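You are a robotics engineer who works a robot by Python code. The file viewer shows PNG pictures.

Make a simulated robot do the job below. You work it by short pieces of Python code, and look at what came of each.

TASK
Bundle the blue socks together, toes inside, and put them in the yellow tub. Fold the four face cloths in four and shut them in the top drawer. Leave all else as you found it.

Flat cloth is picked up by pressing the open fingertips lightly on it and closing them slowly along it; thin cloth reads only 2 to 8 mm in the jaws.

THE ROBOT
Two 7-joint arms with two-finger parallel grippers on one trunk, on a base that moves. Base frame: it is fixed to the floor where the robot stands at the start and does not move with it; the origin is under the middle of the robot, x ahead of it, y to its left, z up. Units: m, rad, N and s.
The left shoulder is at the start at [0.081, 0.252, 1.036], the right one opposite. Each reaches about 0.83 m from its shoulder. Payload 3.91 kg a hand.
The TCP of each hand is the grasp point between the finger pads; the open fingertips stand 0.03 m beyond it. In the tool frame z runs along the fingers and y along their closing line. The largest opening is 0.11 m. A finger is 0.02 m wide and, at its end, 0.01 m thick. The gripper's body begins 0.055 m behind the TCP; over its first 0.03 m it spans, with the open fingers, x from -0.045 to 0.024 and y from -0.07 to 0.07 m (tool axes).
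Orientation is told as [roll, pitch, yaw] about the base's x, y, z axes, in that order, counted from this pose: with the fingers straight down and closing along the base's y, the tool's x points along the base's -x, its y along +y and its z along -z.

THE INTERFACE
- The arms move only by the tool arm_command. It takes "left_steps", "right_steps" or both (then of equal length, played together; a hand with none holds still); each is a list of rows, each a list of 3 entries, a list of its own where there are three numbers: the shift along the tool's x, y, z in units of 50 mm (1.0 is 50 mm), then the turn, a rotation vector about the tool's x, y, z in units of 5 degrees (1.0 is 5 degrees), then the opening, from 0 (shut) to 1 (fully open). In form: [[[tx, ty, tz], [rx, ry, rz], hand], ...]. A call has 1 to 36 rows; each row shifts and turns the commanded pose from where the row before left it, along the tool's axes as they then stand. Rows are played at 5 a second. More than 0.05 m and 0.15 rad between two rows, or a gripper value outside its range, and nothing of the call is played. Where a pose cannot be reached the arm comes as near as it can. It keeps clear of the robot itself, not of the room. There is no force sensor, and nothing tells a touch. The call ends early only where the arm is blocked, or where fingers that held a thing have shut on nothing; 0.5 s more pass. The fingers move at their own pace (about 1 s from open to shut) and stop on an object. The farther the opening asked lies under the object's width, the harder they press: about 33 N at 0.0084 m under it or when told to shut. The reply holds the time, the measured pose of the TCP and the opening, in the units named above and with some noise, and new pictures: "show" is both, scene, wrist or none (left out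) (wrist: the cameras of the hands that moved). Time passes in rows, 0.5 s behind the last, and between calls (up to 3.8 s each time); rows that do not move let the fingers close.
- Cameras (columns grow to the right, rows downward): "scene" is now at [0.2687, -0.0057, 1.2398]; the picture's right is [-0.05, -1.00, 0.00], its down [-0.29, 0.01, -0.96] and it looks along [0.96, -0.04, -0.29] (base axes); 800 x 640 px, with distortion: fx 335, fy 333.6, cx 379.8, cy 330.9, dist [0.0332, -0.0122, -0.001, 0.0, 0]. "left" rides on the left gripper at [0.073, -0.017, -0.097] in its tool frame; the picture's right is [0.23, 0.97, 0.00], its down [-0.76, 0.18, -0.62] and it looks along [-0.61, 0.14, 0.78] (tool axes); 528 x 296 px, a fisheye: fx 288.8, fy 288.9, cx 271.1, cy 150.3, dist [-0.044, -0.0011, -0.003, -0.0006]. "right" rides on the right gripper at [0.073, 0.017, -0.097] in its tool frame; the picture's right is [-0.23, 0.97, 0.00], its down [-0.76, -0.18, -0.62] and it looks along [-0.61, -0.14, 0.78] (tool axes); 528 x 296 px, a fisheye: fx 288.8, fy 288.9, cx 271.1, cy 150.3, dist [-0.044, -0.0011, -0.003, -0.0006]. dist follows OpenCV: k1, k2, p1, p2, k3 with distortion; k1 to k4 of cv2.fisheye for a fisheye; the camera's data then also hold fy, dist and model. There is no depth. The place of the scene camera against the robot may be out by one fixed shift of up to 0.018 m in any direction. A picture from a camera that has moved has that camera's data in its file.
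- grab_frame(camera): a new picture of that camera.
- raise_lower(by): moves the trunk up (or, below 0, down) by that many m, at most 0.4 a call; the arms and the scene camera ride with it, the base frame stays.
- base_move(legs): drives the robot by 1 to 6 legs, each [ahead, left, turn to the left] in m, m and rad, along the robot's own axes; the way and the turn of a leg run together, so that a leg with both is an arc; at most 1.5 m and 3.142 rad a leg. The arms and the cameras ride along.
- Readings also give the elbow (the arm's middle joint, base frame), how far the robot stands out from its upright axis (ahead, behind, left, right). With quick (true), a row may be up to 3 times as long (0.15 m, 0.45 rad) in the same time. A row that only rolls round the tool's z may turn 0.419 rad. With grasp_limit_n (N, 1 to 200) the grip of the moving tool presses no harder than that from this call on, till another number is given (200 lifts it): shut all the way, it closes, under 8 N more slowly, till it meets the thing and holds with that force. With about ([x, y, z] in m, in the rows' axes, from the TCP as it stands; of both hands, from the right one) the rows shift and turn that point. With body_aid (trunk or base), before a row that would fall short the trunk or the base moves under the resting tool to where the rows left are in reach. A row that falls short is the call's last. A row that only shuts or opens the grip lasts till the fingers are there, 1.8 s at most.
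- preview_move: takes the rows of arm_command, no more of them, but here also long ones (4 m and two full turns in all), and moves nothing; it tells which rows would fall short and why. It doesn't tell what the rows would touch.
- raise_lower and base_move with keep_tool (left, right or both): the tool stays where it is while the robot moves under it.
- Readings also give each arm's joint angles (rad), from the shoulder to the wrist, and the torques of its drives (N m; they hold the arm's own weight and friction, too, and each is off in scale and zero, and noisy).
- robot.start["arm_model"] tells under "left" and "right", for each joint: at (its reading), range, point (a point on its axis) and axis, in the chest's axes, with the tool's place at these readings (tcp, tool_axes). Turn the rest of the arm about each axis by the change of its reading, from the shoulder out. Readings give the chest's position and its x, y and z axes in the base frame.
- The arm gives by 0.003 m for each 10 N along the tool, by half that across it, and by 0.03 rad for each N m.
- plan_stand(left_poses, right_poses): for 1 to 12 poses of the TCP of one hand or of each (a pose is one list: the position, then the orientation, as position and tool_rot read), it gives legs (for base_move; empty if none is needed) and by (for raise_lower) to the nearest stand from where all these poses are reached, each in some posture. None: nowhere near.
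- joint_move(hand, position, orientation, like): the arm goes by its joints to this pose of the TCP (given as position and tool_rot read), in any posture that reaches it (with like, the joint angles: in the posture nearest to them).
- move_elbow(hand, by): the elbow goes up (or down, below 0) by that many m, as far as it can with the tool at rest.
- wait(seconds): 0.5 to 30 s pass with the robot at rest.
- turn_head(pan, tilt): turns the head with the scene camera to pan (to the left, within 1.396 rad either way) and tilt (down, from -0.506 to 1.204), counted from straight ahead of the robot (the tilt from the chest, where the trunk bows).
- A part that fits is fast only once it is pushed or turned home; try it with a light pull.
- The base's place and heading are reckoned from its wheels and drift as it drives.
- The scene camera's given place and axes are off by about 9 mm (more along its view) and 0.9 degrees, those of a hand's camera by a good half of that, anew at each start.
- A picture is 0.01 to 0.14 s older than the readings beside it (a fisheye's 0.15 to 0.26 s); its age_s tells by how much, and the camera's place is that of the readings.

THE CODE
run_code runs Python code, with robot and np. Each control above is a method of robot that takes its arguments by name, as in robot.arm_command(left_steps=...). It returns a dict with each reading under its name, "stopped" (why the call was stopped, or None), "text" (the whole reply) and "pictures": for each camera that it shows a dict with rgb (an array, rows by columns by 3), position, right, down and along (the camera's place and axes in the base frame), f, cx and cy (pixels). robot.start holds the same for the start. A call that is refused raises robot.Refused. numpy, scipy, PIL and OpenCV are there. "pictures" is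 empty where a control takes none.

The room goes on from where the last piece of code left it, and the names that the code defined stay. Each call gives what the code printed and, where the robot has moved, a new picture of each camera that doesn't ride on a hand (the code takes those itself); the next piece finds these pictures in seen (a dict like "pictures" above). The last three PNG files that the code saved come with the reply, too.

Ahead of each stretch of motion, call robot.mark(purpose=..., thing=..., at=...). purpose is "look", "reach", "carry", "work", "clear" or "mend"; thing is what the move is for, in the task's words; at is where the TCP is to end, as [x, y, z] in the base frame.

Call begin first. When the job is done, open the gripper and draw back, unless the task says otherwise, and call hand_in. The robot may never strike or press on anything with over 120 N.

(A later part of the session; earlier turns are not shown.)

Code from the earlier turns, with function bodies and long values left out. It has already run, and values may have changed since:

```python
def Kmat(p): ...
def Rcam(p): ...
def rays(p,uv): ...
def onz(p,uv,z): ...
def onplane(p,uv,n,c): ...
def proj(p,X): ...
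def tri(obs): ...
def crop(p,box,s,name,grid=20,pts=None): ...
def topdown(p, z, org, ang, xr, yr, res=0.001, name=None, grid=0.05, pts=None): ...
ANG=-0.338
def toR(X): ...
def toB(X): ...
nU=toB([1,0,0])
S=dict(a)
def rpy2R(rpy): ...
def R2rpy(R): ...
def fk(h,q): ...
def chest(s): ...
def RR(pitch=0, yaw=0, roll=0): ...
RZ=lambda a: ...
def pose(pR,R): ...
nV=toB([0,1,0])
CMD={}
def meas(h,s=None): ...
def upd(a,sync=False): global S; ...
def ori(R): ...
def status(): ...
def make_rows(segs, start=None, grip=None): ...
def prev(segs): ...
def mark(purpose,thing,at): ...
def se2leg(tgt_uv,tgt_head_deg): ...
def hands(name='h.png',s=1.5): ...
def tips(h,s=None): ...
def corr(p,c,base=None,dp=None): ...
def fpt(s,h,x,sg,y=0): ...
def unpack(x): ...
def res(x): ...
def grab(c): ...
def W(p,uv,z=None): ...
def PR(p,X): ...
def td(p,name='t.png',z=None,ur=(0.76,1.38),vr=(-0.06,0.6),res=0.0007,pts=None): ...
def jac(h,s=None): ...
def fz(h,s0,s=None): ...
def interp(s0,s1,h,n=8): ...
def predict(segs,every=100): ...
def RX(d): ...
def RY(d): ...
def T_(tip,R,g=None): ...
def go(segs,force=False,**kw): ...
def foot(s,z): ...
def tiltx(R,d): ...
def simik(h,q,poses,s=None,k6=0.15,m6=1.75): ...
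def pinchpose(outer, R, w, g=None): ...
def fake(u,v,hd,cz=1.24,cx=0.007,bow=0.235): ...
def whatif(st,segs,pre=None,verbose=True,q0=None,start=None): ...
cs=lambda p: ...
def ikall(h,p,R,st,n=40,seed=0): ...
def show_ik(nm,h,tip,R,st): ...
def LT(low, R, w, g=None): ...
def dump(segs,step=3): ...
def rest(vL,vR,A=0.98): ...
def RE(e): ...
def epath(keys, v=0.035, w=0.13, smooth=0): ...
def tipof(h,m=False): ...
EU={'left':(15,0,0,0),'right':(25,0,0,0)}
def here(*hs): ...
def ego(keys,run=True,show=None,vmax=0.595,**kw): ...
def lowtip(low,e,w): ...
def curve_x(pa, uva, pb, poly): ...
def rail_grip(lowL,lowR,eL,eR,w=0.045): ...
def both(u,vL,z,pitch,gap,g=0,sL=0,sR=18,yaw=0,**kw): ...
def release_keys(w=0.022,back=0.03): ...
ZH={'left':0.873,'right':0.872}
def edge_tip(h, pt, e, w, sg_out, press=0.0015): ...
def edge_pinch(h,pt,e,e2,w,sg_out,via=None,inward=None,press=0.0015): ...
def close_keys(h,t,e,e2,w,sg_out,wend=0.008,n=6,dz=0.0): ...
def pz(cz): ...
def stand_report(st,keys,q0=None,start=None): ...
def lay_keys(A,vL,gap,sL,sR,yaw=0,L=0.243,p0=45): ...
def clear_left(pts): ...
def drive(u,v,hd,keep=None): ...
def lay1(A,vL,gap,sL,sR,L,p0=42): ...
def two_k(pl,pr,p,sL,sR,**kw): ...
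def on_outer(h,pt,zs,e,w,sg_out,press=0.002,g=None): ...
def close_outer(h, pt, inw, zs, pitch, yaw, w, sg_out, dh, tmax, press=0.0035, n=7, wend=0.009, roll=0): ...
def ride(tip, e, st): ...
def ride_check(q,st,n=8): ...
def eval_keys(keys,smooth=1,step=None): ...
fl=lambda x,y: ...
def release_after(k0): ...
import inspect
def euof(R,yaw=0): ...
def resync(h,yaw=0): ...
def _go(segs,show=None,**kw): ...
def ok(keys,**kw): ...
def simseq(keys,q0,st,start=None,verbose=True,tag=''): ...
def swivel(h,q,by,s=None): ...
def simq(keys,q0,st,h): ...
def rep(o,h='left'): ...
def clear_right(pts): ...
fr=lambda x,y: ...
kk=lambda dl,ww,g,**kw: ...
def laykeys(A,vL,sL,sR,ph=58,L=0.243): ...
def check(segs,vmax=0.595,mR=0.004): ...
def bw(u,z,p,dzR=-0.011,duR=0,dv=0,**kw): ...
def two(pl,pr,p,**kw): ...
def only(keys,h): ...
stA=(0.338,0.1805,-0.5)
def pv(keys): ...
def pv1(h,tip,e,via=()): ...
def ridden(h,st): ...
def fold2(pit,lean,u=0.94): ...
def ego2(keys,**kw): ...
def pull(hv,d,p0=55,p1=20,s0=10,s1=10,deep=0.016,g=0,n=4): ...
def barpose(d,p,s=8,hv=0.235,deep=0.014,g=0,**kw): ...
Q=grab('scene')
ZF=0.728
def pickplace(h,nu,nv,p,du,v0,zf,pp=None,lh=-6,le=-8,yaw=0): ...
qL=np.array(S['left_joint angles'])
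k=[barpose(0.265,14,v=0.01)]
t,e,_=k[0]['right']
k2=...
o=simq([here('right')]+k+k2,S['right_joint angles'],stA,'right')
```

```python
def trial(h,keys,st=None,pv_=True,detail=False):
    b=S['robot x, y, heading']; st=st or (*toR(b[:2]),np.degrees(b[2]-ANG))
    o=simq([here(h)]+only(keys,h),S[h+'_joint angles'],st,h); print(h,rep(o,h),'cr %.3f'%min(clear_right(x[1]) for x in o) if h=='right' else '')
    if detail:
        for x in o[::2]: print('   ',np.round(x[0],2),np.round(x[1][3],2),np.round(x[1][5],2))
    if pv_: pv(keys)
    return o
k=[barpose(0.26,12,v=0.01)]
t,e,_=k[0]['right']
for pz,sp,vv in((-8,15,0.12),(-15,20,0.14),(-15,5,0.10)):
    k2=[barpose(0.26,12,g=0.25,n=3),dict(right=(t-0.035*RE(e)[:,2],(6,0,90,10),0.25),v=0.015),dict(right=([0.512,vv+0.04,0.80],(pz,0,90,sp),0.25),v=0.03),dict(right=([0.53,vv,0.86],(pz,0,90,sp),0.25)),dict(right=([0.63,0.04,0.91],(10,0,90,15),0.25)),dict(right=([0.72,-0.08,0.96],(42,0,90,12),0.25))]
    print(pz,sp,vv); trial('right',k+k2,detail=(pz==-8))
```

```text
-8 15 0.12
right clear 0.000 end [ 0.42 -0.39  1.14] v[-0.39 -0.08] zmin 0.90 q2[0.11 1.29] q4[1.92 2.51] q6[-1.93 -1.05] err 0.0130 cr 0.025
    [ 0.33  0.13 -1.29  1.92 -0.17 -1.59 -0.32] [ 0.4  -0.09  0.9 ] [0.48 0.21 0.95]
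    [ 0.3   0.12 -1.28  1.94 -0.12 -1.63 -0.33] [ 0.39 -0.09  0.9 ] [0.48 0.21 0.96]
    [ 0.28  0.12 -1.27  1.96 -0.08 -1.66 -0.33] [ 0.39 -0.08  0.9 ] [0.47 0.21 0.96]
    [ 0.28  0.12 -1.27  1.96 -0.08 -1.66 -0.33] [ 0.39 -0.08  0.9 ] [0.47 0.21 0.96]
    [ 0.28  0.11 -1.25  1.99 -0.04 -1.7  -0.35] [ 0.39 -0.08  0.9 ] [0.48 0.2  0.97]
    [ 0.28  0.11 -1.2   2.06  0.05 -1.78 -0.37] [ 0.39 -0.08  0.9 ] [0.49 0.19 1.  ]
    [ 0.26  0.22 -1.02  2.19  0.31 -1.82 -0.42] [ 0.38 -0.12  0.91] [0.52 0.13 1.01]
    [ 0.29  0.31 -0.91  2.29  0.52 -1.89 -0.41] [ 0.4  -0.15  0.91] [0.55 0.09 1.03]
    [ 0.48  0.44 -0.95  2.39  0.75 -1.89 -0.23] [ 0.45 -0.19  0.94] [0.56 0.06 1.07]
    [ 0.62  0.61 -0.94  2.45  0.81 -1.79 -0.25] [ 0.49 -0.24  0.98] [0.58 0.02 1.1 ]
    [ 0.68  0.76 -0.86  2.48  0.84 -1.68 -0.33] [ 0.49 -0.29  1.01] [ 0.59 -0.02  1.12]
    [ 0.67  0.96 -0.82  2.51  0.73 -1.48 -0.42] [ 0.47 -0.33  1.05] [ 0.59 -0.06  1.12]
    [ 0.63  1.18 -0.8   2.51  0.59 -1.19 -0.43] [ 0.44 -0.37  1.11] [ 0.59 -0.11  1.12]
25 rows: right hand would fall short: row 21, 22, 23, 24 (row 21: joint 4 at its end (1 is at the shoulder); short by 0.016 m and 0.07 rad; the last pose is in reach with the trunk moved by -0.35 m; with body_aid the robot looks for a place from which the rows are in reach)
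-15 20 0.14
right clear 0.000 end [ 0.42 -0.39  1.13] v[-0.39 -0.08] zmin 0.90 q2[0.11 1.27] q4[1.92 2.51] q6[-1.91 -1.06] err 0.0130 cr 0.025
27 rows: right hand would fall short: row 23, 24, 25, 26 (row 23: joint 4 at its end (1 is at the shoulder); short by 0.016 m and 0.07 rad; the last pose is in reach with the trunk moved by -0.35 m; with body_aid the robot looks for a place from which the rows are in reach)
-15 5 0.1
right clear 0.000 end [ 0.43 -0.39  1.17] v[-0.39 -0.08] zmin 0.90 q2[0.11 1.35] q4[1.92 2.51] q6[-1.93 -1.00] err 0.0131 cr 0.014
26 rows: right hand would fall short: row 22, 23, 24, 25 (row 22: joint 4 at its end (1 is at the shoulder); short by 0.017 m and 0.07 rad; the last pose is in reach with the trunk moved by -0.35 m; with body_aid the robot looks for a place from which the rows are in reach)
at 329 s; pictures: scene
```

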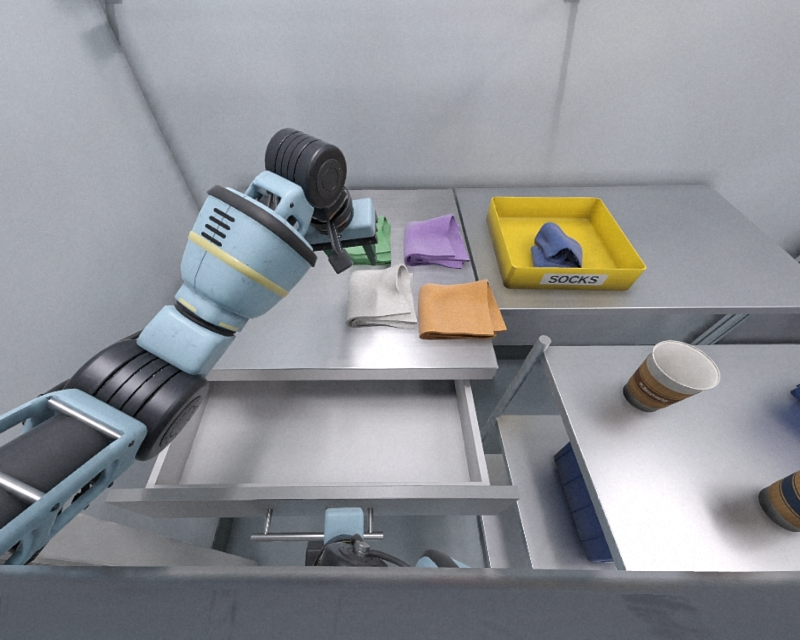

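```python
k2=[barpose(0.26,12,g=0.25,n=3),dict(right=(t-0.035*RE(e)[:,2],(6,0,90,10),0.25),v=0.015),dict(right=([0.514,0.17,0.80],(-8,0,90,15),0.25),v=0.03),dict(right=([0.535,0.14,0.86],(-10,0,90,15),0.25)),dict(right=([0.66,0.07,0.885],(2,0,90,15),0.25)),dict(right=([0.78,-0.08,0.955],(35,0,90,12),0.25))]
o=trial('right',k+k2)
if max(x[0][3] for x in o)<2.44 and ok(k+k2):
    mark('work','top drawer',t-0.03*RE(e)[:,2])
    ego(k,vmax=0.6); print(meas('right')[0]-CMD['right'][0])
    mark('clear','top drawer',[0.763,-0.086,0.979])
    ego(k2,vmax=0.6); status()
Q=grab('scene'); hands()
```

```text
right clear 0.000 end [ 0.46 -0.36  1.09] v[-0.36 -0.08] zmin 0.90 q2[0.11 1.07] q4[1.92 2.33] q6[-1.95 -1.23] err 0.0000 cr 0.017
27 rows: every row is in reach
27 rows: every row is in reach
[-0.001  -0.0001  0.0028]
t 336.3 base [0.3381 0.1805] head -0.5 chest [0.3459 0.1812 1.2383] bow 0.24 out [0.62, 0.28, 0.32, 0.62] trunk [-0.487, 0.027]
left [0.9354 0.221  0.9974] fing [ 0.33 -0.21 -0.92] close [ 0.07  0.98 -0.2 ] w 0.049 elb [0.6418 0.4207 1.044 ] q [ 1.13  0.02 -0.58  1.35  0.48 -1.68  0.61] cmd-meas [-0.0004  0.0003  0.0002]
right [ 0.7627 -0.0854  0.9786] fing [ 0.56  0.21 -0.8 ] close [-0.82 -0.   -0.57] w 0.0278 elb [ 0.456 -0.356  1.086] q [ 0.66  1.08 -0.63  2.31  0.77 -1.22 -0.66] cmd-meas [ 0.0005 -0.0008  0.0004]
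at 336 s; pictures: scene, h.png
```

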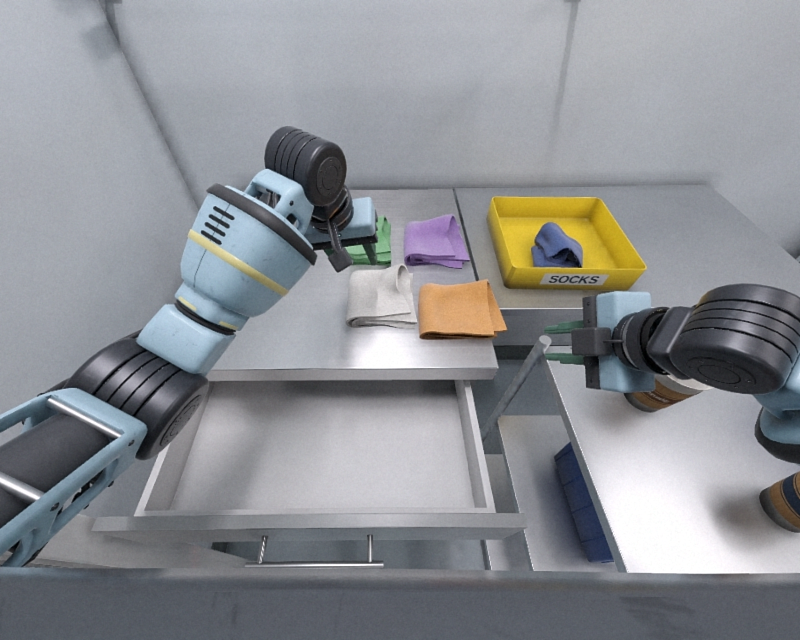

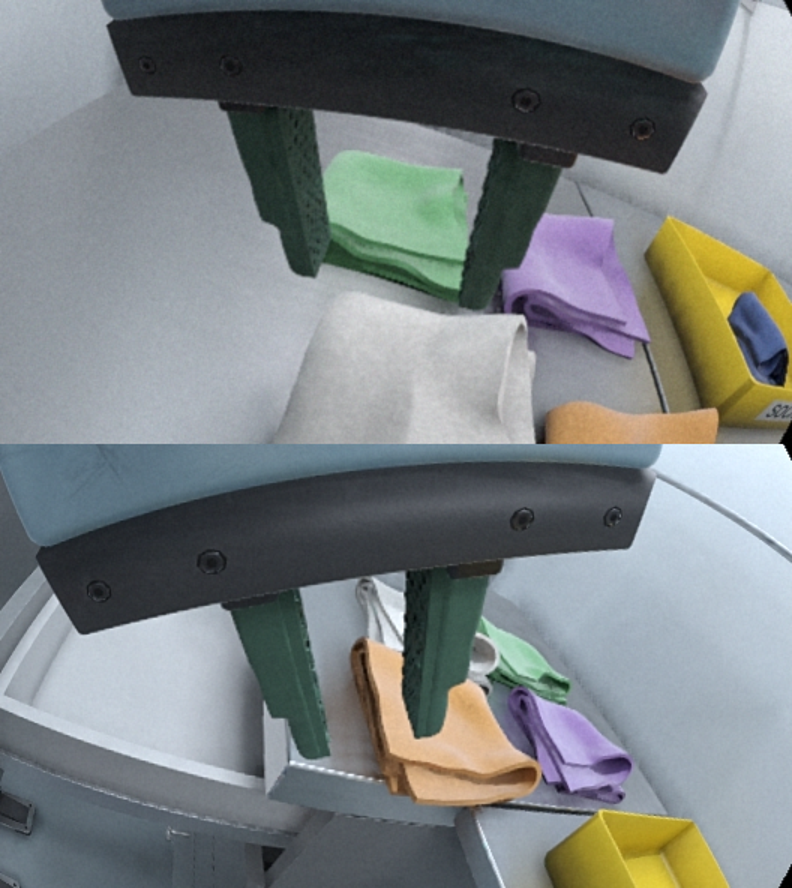

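```python
PL,PRr=hands()
r=tri([(PRr,fr(3,697)),(Q,(484,508))]); print('box inner corner',toR(r[0]),r[1])
print('wall top inner',[curve_x(PRr,fr(*p),Q,[(461.5,381),(484,508)]) for p in[(100,730),(200,764)]])
st2=(0.42,0.175,-9)
q=np.array(S['left_joint angles'])
for f in np.linspace(0,1,7)[1:]:
    o=simik('left',q,[CMD['left']],fake(*(np.array(stA)+(np.array(st2)-stA)*f))); q=o[-1][0]; print(np.round(q,2),np.round(o[-1][1][3],3),int(1000*clear_left(o[-1][1])))
for by in(0.12,0.18,0.22): print(by,swivel('left',q,by,fake(*st2)))
c,Rc=chest(fake(*st2)); pts=toR(c+fk('right',S['right_joint angles'])[2]@Rc.T); print(pts[[3,5]],clear_right(pts),ridden('right',st2))
```

```text
box inner corner [0.5907 0.018  0.7905] [0.0029, 0.0029]
wall top inner [(array([0.6783, 0.0186, 0.7972]), 0.1), (array([0.7562, 0.0181, 0.7942]), 1.6)]
[ 1.08  0.07 -0.57  1.46  0.48 -1.73  0.64] [0.652 0.426 1.032] 50
[ 1.03  0.1  -0.56  1.56  0.48 -1.77  0.68] [0.663 0.431 1.021] 50
[ 0.99  0.14 -0.55  1.65  0.49 -1.8   0.71] [0.674 0.436 1.012] 52
[ 0.96  0.18 -0.54  1.74  0.5  -1.83  0.75] [0.687 0.442 1.004] 53
[ 0.92  0.23 -0.55  1.82  0.52 -1.86  0.8 ] [0.7   0.45  0.999] 57
[ 0.9   0.28 -0.55  1.9   0.54 -1.88  0.86] [0.714 0.459 0.995] 62
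0.12 (array([ 1.334 ,  0.6224, -1.1721,  1.8997,  0.9633, -1.4915,  1.265 ]), array([0.7694, 0.5464, 1.1155]))
0.18 (array([ 1.5851,  0.6719, -1.4882,  1.8997,  1.086 , -1.3021,  1.3815]), array([0.7835, 0.5565, 1.1766]))
0.22 (array([ 1.7574,  0.6686, -1.7026,  1.8997,  1.1576, -1.1715,  1.448 ]), array([0.7895, 0.5548, 1.2178]))
[[ 0.4544 -0.3758  1.0875]
 [ 0.6868 -0.1781  1.1336]] 0.11301018340955095 {'right': (array([ 0.8187, -0.1479,  0.955 ]), (35, np.float64(-8.484337984382261), 90, 12), np.float64(0.25))}
at 336 s; pictures: h.png
```

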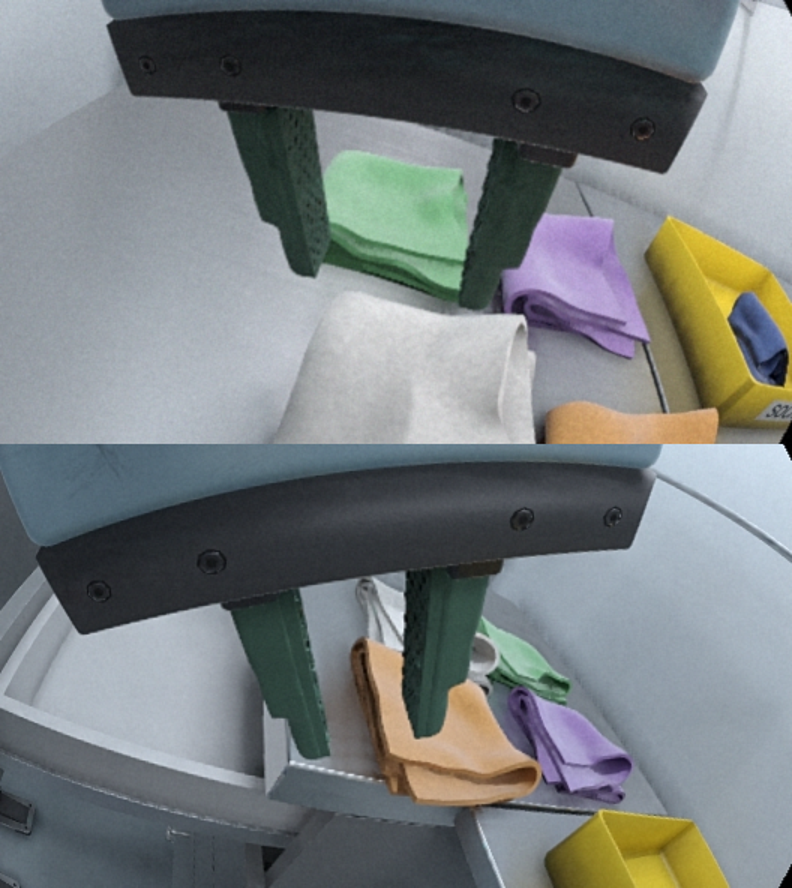

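```python
mark('reach','white face cloth',CMD['left'][0])
a=drive(*st2,keep='left'); print(a['stopped'],a['text'][-150:]); 
EU['left']=euof(CMD['left'][1],0); EU['right']=euof(CMD['right'][1],0); status()
if not a['stopped'] and toR(S['robot x, y, heading'][:2])[0]>0.41:
    by=1.2-S['left_elbow'][2]; print(swivel('left',S['left_joint angles'],by))
    a=upd(robot.move_elbow(hand='left',by=float(by))); status()
Q=grab('scene'); PL,PRr=hands(); td(Q,ur=(0.80,1.24),vr=(-0.08,0.36),res=0.0005)
```

```text
None ition: [0.4605, 0.0237, 1.2392]
chest axes: [[0.857, -0.4584, -0.2357], [0.4716, 0.8818, 0.0], [0.2078, -0.1112, 0.9718]]
head pan, tilt: [0.0, 0.899]
t 338.9 base [0.4211 0.1765] head -8.7 chest [0.4266 0.1751 1.2392] bow 0.24 out [0.52, 0.28, 0.38, 0.62] trunk [-0.487, 0.027]
left [0.9339 0.2205 0.9967] fing [ 0.33 -0.21 -0.92] close [ 0.07  0.98 -0.19] w 0.049 elb [0.7073 0.4455 0.987 ] q [ 0.88  0.22 -0.51  1.89  0.48 -1.91  0.81] cmd-meas [0. 0. 0.]
right [ 0.7993 -0.1507  0.9782] fing [ 0.59  0.12 -0.8 ] close [-0.81  0.12 -0.57] w 0.0278 elb [ 0.4551 -0.3723  1.0857] q [ 0.66  1.08 -0.63  2.31  0.77 -1.22 -0.66] cmd-meas [0. 0. 0.]
(array([ 1.6962,  0.659 , -1.6208,  1.8937,  1.1287, -1.226 ,  1.4269]), array([0.788 , 0.5564, 1.2014]))
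t 341.2 base [0.4211 0.1765] head -8.7 chest [0.4263 0.1752 1.2392] bow 0.24 out [0.52, 0.28, 0.5, 0.62] trunk [-0.487, 0.027]
left [0.9335 0.2204 0.9966] fing [ 0.33 -0.21 -0.92] close [ 0.07  0.98 -0.19] w 0.049 elb [0.7883 0.5558 1.2001] q [ 1.69  0.66 -1.62  1.89  1.13 -1.23  1.42] cmd-meas [0.0004 0.     0.0001]
right [ 0.7991 -0.1505  0.9781] fing [ 0.59  0.12 -0.8 ] close [-0.81  0.12 -0.57] w 0.0278 elb [ 0.4551 -0.3723  1.0857] q [ 0.66  1.08 -0.63  2.31  0.77 -1.22 -0.66] cmd-meas [ 0.0002 -0.0002  0.0001]
at 341 s; pictures: scene, h.png, t.png
```

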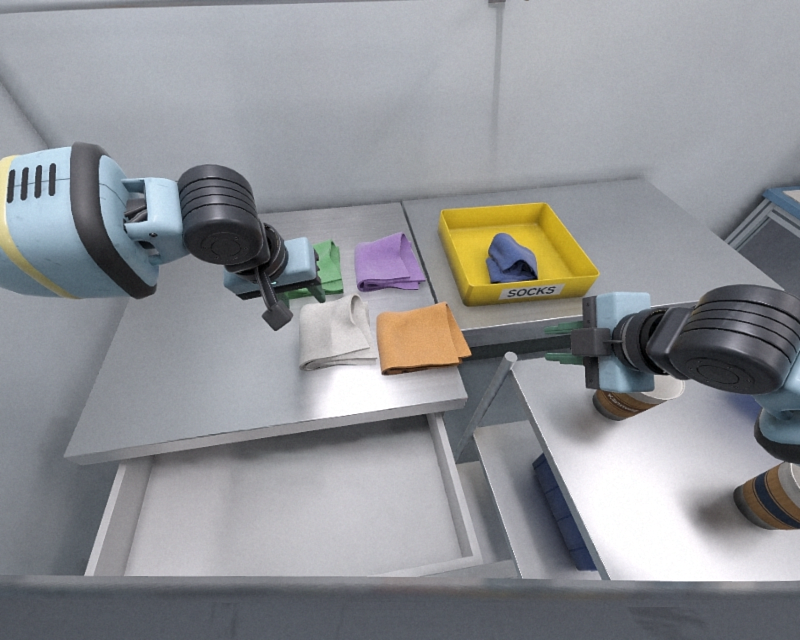

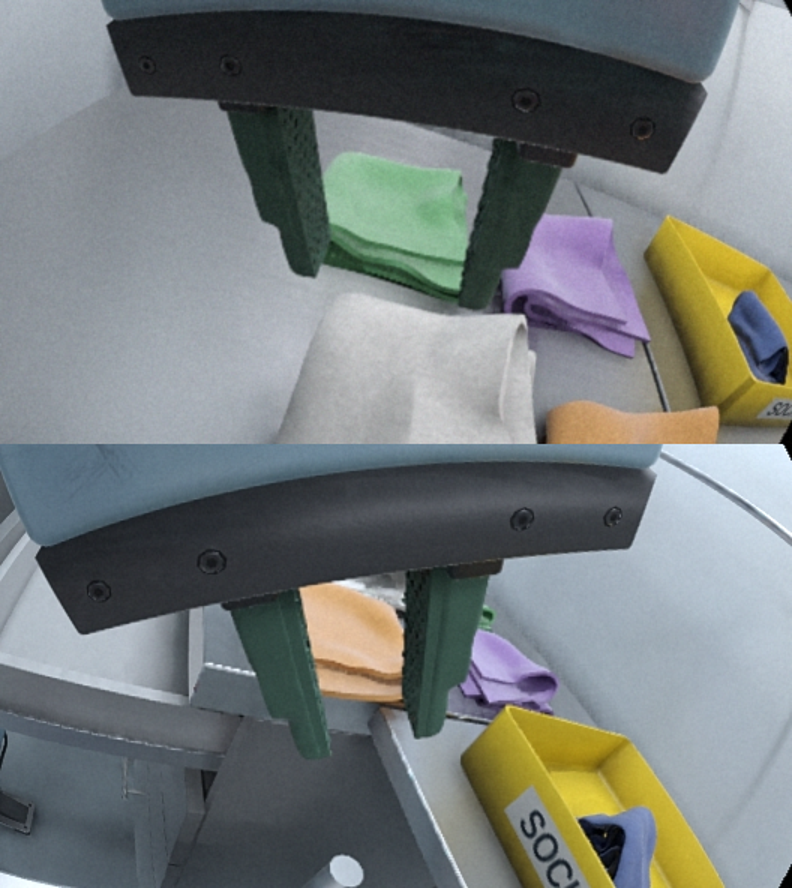

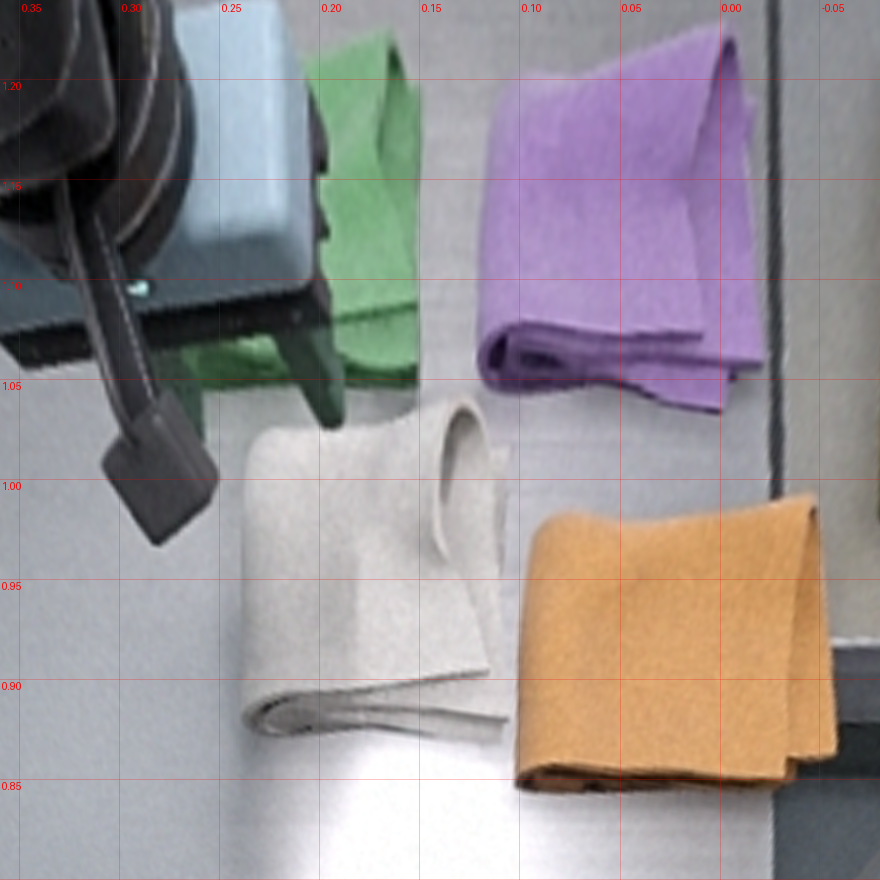

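```python
def nose_keys(u,v,p,w=0.05,l0=20,l1=30,yaw=0,press=0.003):
    e0=(p,yaw,0,-l0); k0=on_outer('left',np.array([u,v+0.004]),ZH['left'],e0,w,1,press); t0=k0['left'][0]
    return k0,close_keys('left',t0,e0,(p,yaw,0,-l1),w,1,wend=0.016,n=7)
def safe(keys,h='left',cl=0.025,**kw):
    sg=ego(keys,run=False,**kw); rows,traj=make_rows(sg); o=simik(h,S[h+'_joint angles'],traj[h][1:]); Qs=np.array([x[0] for x in o]); print(len(o),rep(o,h))
    good=min(clear_left(x[1]) for x in o)>cl and Qs[:,1].min()>-0.2 and Qs[:,3].max()<2.42 and Qs[:,3].min()>0.45 and np.abs(Qs[:,5]).max()<1.85 and np.abs(Qs[:,2]).max()<2.45
    return good and ok(keys,**kw)
k0,ck=nose_keys(0.947,0.237,10); t0,e0,g0=k0['left']
ap=[dict(left=(t0+[0,0.003,0.045],e0,g0),v=0.025),dict(left=(t0+[0,0,0.012],e0,g0),v=0.015)]
if safe(ap+[k0]+ck):
    mark('reach','white face cloth',t0-0.03*RE(e0)[:,2])
    ego(ap,smooth=1,vmax=0.6); s0=dict(S)
    ego([dict(k0,v=0.006)],vmax=0.6); print('touch N',round(fz('left',s0),1),meas('left')[0]-CMD['left'][0])
    hands(); Q=grab('scene'); crop(Q,(250,270,410,390),5,'c.png')
```

```text
16 clear 0.037 end [0.77 0.57 1.14] v[0.56 0.57] zmin 1.14 q2[0.67 0.71] q4[1.69 1.83] q6[-1.14 -0.84] err 0.0001
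16 rows: every row is in reach
touch N 6.0 [-0.0001 -0.0002  0.0038]
at 343 s; pictures: scene, h.png, c.png
```

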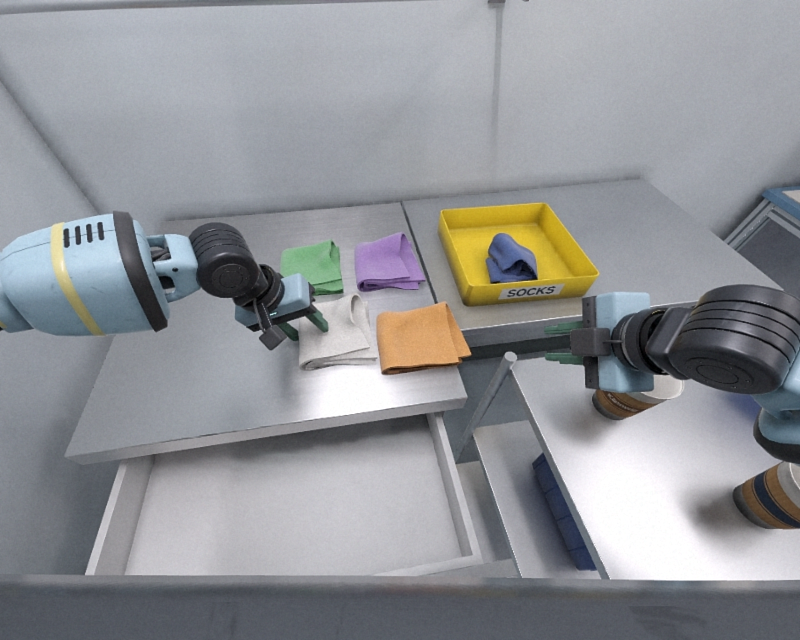

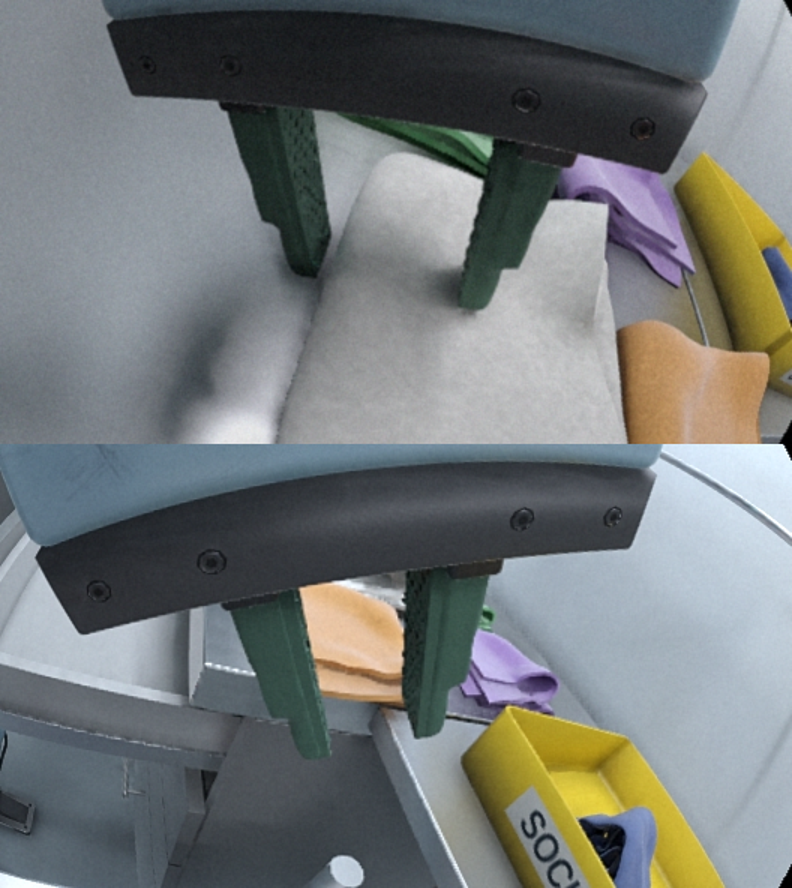

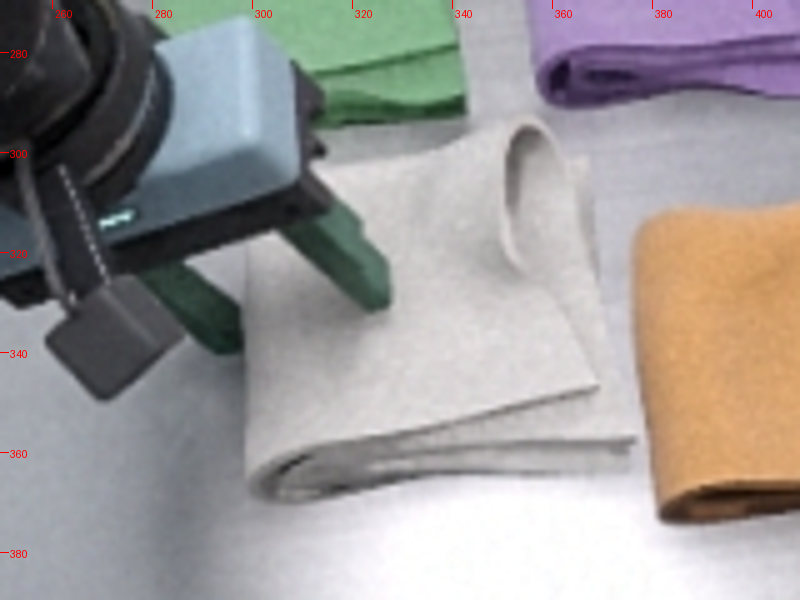

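```python
ego(ck,vmax=0.6); print('w',S['left_gripper_width'],'N',round(fz('left',s0),1),meas('left')[0]-CMD['left'][0])
hands('a.png'); tl,el,_=ck[-1]['left']
mark('carry','white face cloth',[0.69,0.25,0.78])
if S['left_gripper_width']>0.011:
    ego([dict(left=(tl+[0,-0.012,0.045],(10,0,0,-24),0),v=0.015)],vmax=0.6); print('w',S['left_gripper_width'])
hands(); Q=grab('scene'); crop(Q,(250,270,410,390),5,'c.png')
```

```text
w 0.0085 N 2.8 [-0.0002  0.0001  0.001 ]
at 346 s; pictures: scene, a.png, h.png, c.png
```

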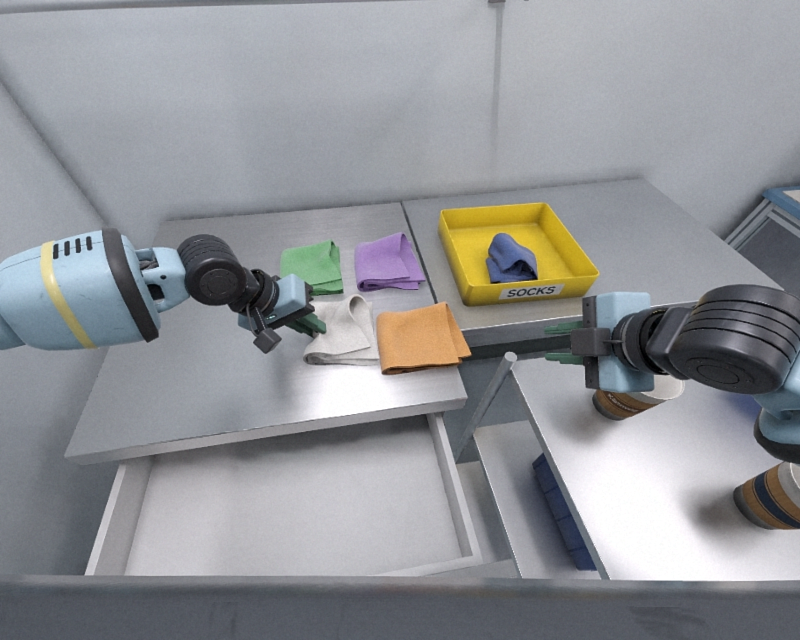

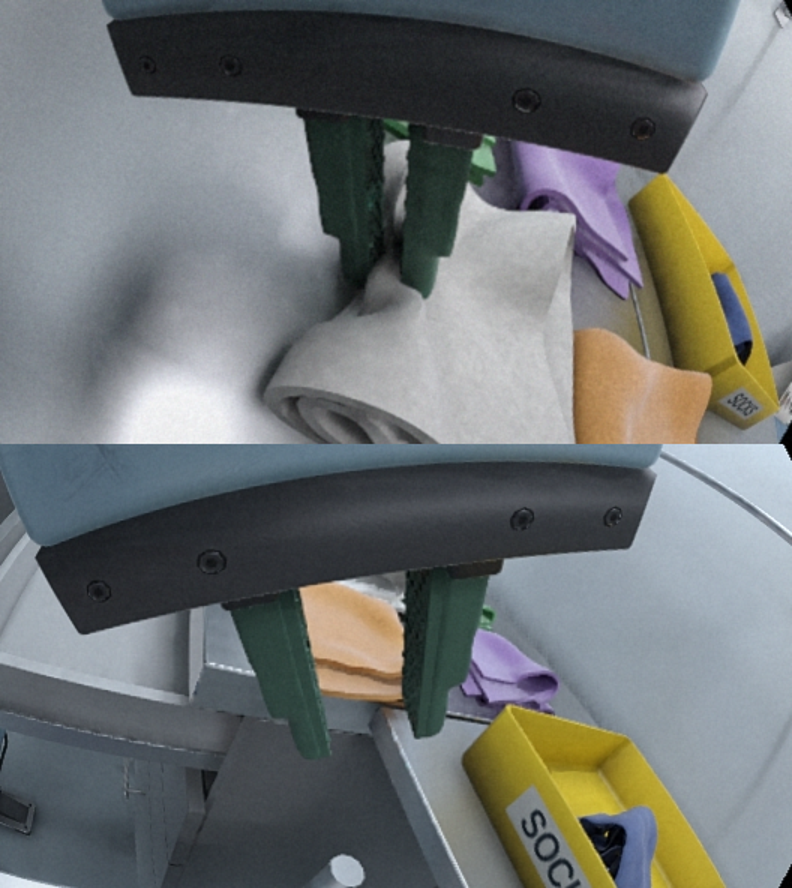

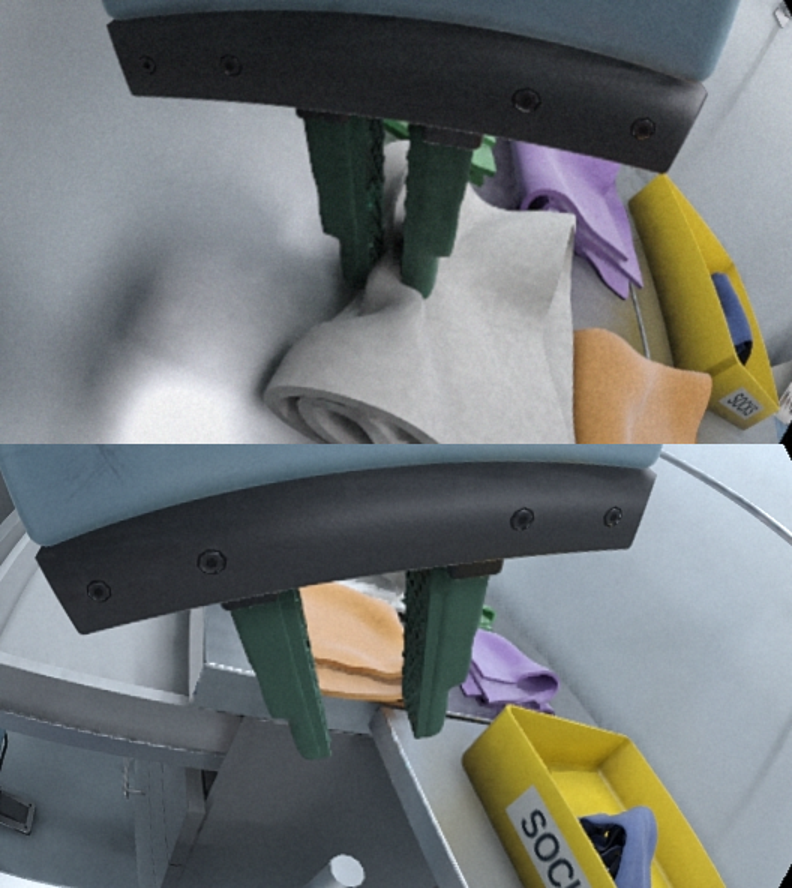

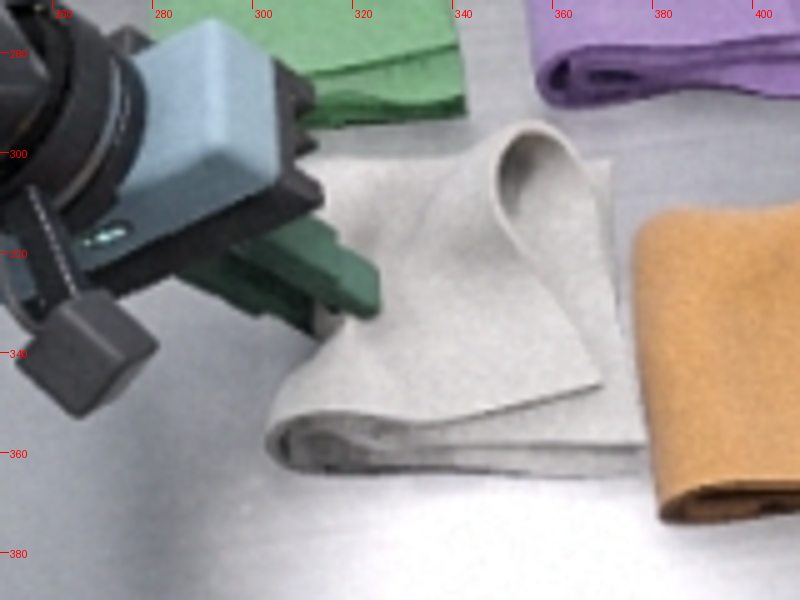

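```python
keys=[dict(left=(tl+[0,-0.008,0.035],(10,0,0,-26),0),v=0.012),dict(left=(tl+[0,-0.022,0.07],(10,0,0,-20),0),v=0.015)]
if safe(keys):
    ego(keys,vmax=0.6); print('w',S['left_gripper_width'])
hands(); Q=grab('scene'); crop(Q,(250,270,410,390),5,'c.png')
```

```text
6 clear 0.039 end [0.79 0.54 1.18] v[0.54 0.57] zmin 1.15 q2[0.60 0.70] q4[1.70 1.73] q6[-1.12 -0.88] err 0.0000
6 rows: every row is in reach
w 0.0083
at 348 s; pictures: scene, h.png, c.png
```

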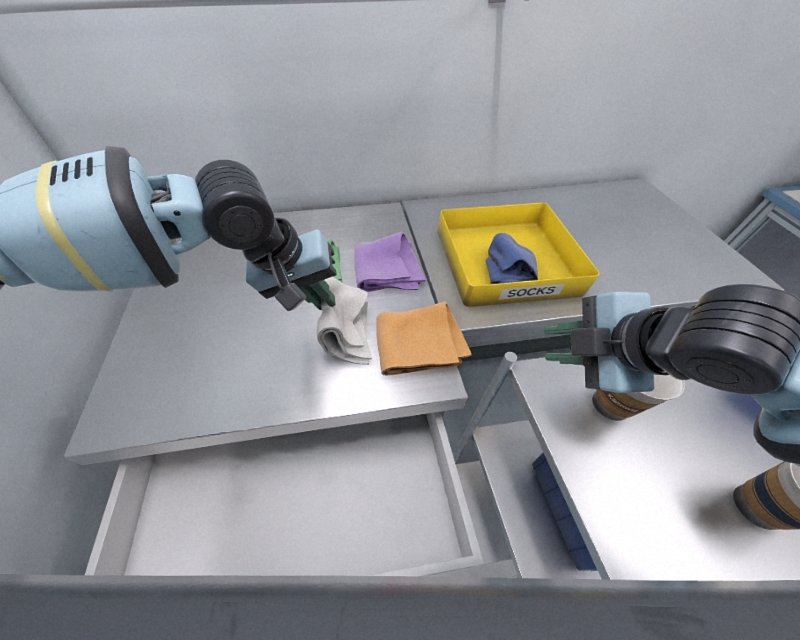

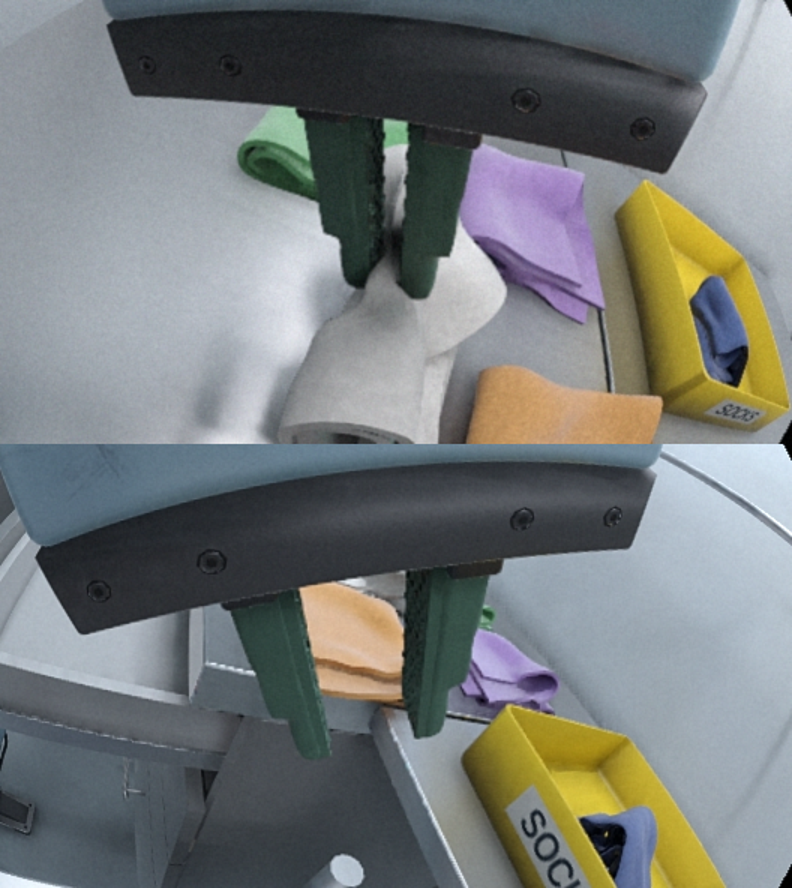

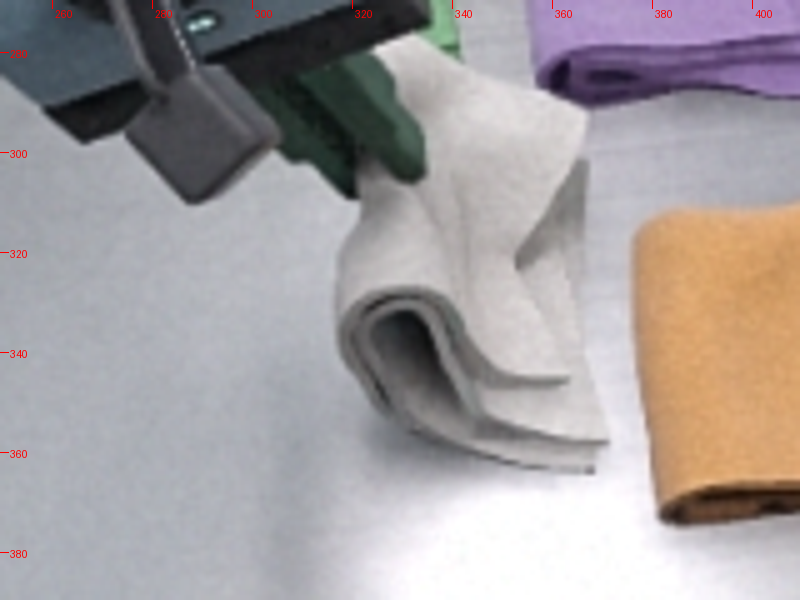

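```python
keys=[dict(left=([0.94,0.165,1.012],(10,0,0,-12),0),v=0.018),dict(left=([0.88,0.155,1.02],(9,0,0,-8),0),v=0.02),dict(left=([0.74,0.15,1.015],(6,0,0,-5),0),v=0.024),dict(left=([0.695,0.152,1.0],(5,0,0,-5),0),v=0.016),dict(left=([0.688,0.16,0.93],(5,0,0,-5),0),v=0.018)]
if safe(keys,smooth=1):
    ego(keys,smooth=1,vmax=0.6); status()
hands(); Q=grab('scene')
```

```text
21 clear 0.058 end [0.81 0.45 1.18] v[0.45 0.53] zmin 1.18 q2[0.32 0.58] q4[1.71 2.31] q6[-1.53 -1.18] err 0.0000
21 rows: every row is in reach
t 352.2 base [0.4212 0.1766] head -8.7 chest [0.4262 0.1752 1.2394] bow 0.24 out [0.46, 0.28, 0.4, 0.62] trunk [-0.487, 0.027]
left [0.6848 0.1625 0.9595] fing [ 0.09 -0.09 -0.99] close [ 0.01  1.   -0.09] w 0.008 elb [0.8128 0.4501 1.184 ] q [ 1.67  0.32 -1.77  2.31  1.18 -1.45  2.17] cmd-meas [0.0006 0.0002 0.0003]
right [ 0.7992 -0.1503  0.9788] fing [ 0.59  0.12 -0.8 ] close [-0.81  0.12 -0.57] w 0.0278 elb [ 0.4551 -0.3723  1.0857] q [ 0.66  1.08 -0.63  2.31  0.77 -1.22 -0.66] cmd-meas [ 0.0001 -0.0004 -0.0006]
at 353 s; pictures: scene, h.png
```

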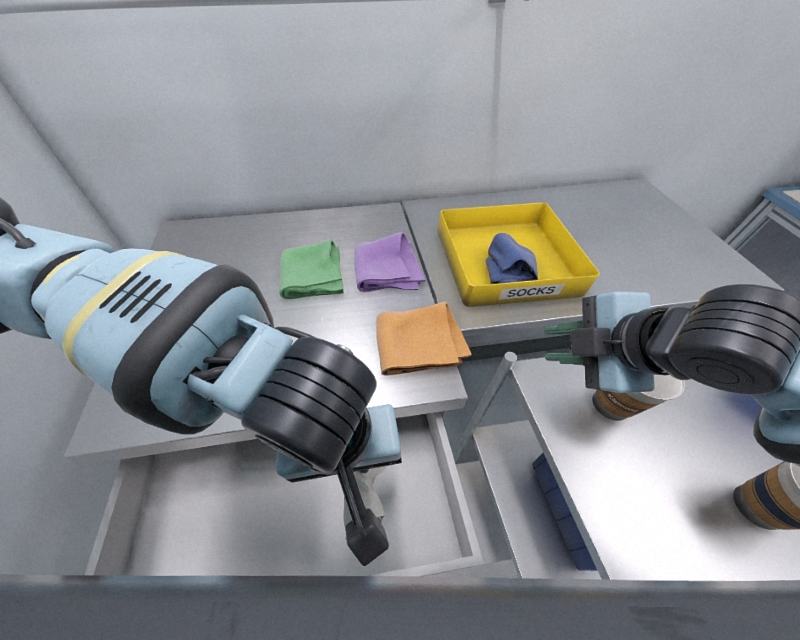

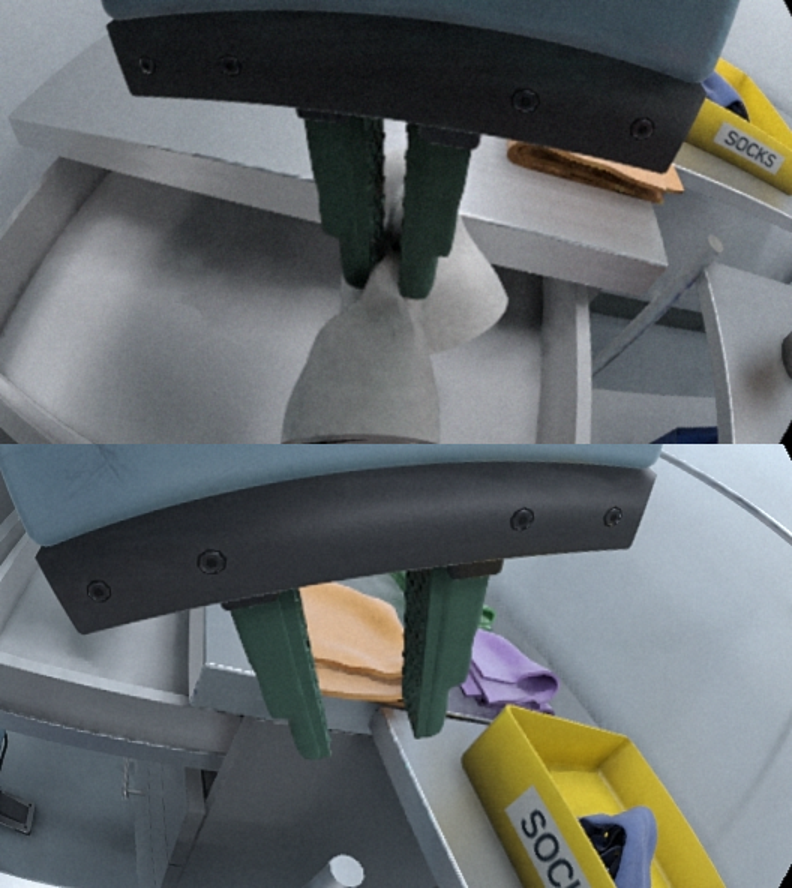

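```python
t=tipof('left')
crop(Q,(320,440,420,570),7,'c.png',pts=[t+[du_,0,-dz_] for du_ in(-0.07,0,0.07) for dz_ in(0,0.11)])
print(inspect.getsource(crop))
```

```text
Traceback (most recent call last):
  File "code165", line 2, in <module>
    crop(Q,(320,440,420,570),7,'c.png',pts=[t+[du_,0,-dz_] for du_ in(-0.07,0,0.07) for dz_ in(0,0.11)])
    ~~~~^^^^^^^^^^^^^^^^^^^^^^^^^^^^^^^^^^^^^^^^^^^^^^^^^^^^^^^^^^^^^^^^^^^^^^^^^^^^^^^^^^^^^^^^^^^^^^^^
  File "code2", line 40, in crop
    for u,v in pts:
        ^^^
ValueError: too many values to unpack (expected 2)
at 353 s; pictures: none, as the robot has not moved
```

```python
P=np.array([t+[du_,0,-dz_] for du_ in(-0.07,0,0.07) for dz_ in(0,0.11)]); px=PR(Q,P); print(np.round(px))
crop(Q,(320,440,420,570),7,'c.png',pts=px)
```

```text
[[361. 533.]
 [365. 544.]
 [355. 467.]
 [359. 489.]
 [350. 415.]
 [355. 443.]]
at 353 s; pictures: c.png
```

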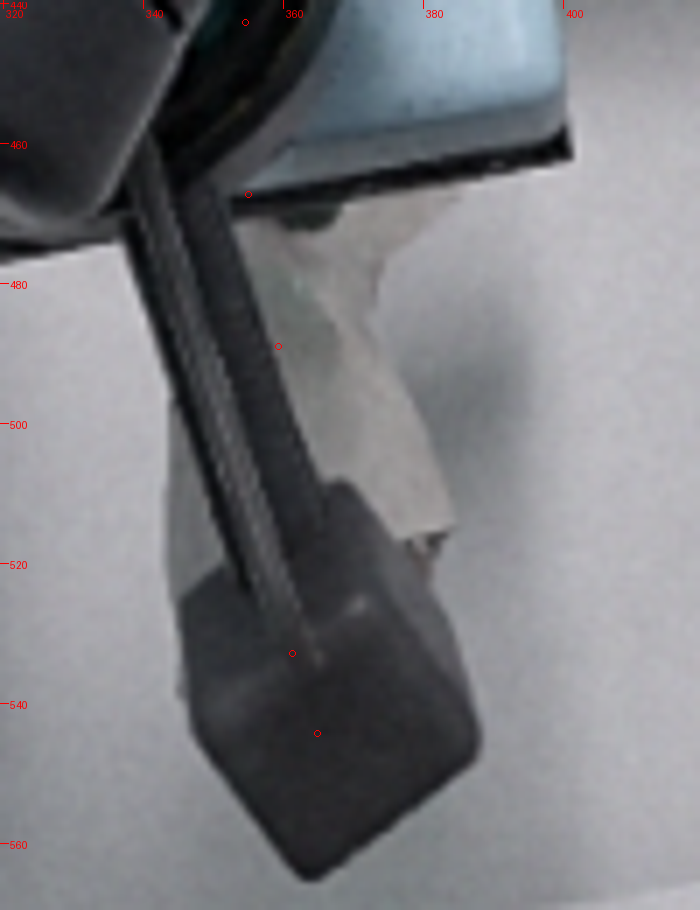

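```python
ZF=0.724
keys=[dict(left=([0.688,0.172,0.862],(5,0,0,-8),0),v=0.018),dict(left=([0.692,0.20,0.825],(5,0,0,-10),0),v=0.013),dict(left=([0.696,0.24,0.785],(5,0,0,-12),0),v=0.013),dict(left=([0.698,0.262,0.753],(5,0,0,-14),0),v=0.011)]
if safe(keys,smooth=1,cl=0.015):
    s0=dict(S); ego(keys,smooth=1,vmax=0.604); status()
hands(); Q=grab('scene'); crop(Q,(230,430,430,580),5,'c.png')
```

```text
17 clear 0.030 end [0.75 0.58 1.11] v[0.46 0.58] zmin 1.11 q2[0.34 0.71] q4[2.18 2.30] q6[-1.43 -0.97] err 0.0000
17 rows: every row is in reach
t 357.2 base [0.4212 0.1765] head -8.7 chest [0.4264 0.1751 1.2393] bow 0.24 out [0.46, 0.28, 0.53, 0.62] trunk [-0.487, 0.027]
left [0.6954 0.269  0.782 ] fing [ 0.09 -0.24 -0.97] close [ 0.02  0.97 -0.24] w 0.008 elb [0.749  0.5803 1.108 ] q [ 1.38  0.71 -2.13  2.18  0.56 -0.96  1.99] cmd-meas [ 0.      0.0002 -0.    ]
right [ 0.7991 -0.1505  0.9784] fing [ 0.59  0.12 -0.8 ] close [-0.81  0.12 -0.57] w 0.0278 elb [ 0.4551 -0.3723  1.0857] q [ 0.66  1.08 -0.63  2.31  0.77 -1.22 -0.66] cmd-meas [ 0.0002 -0.0002 -0.0002]
at 357 s; pictures: scene, h.png, c.png
```

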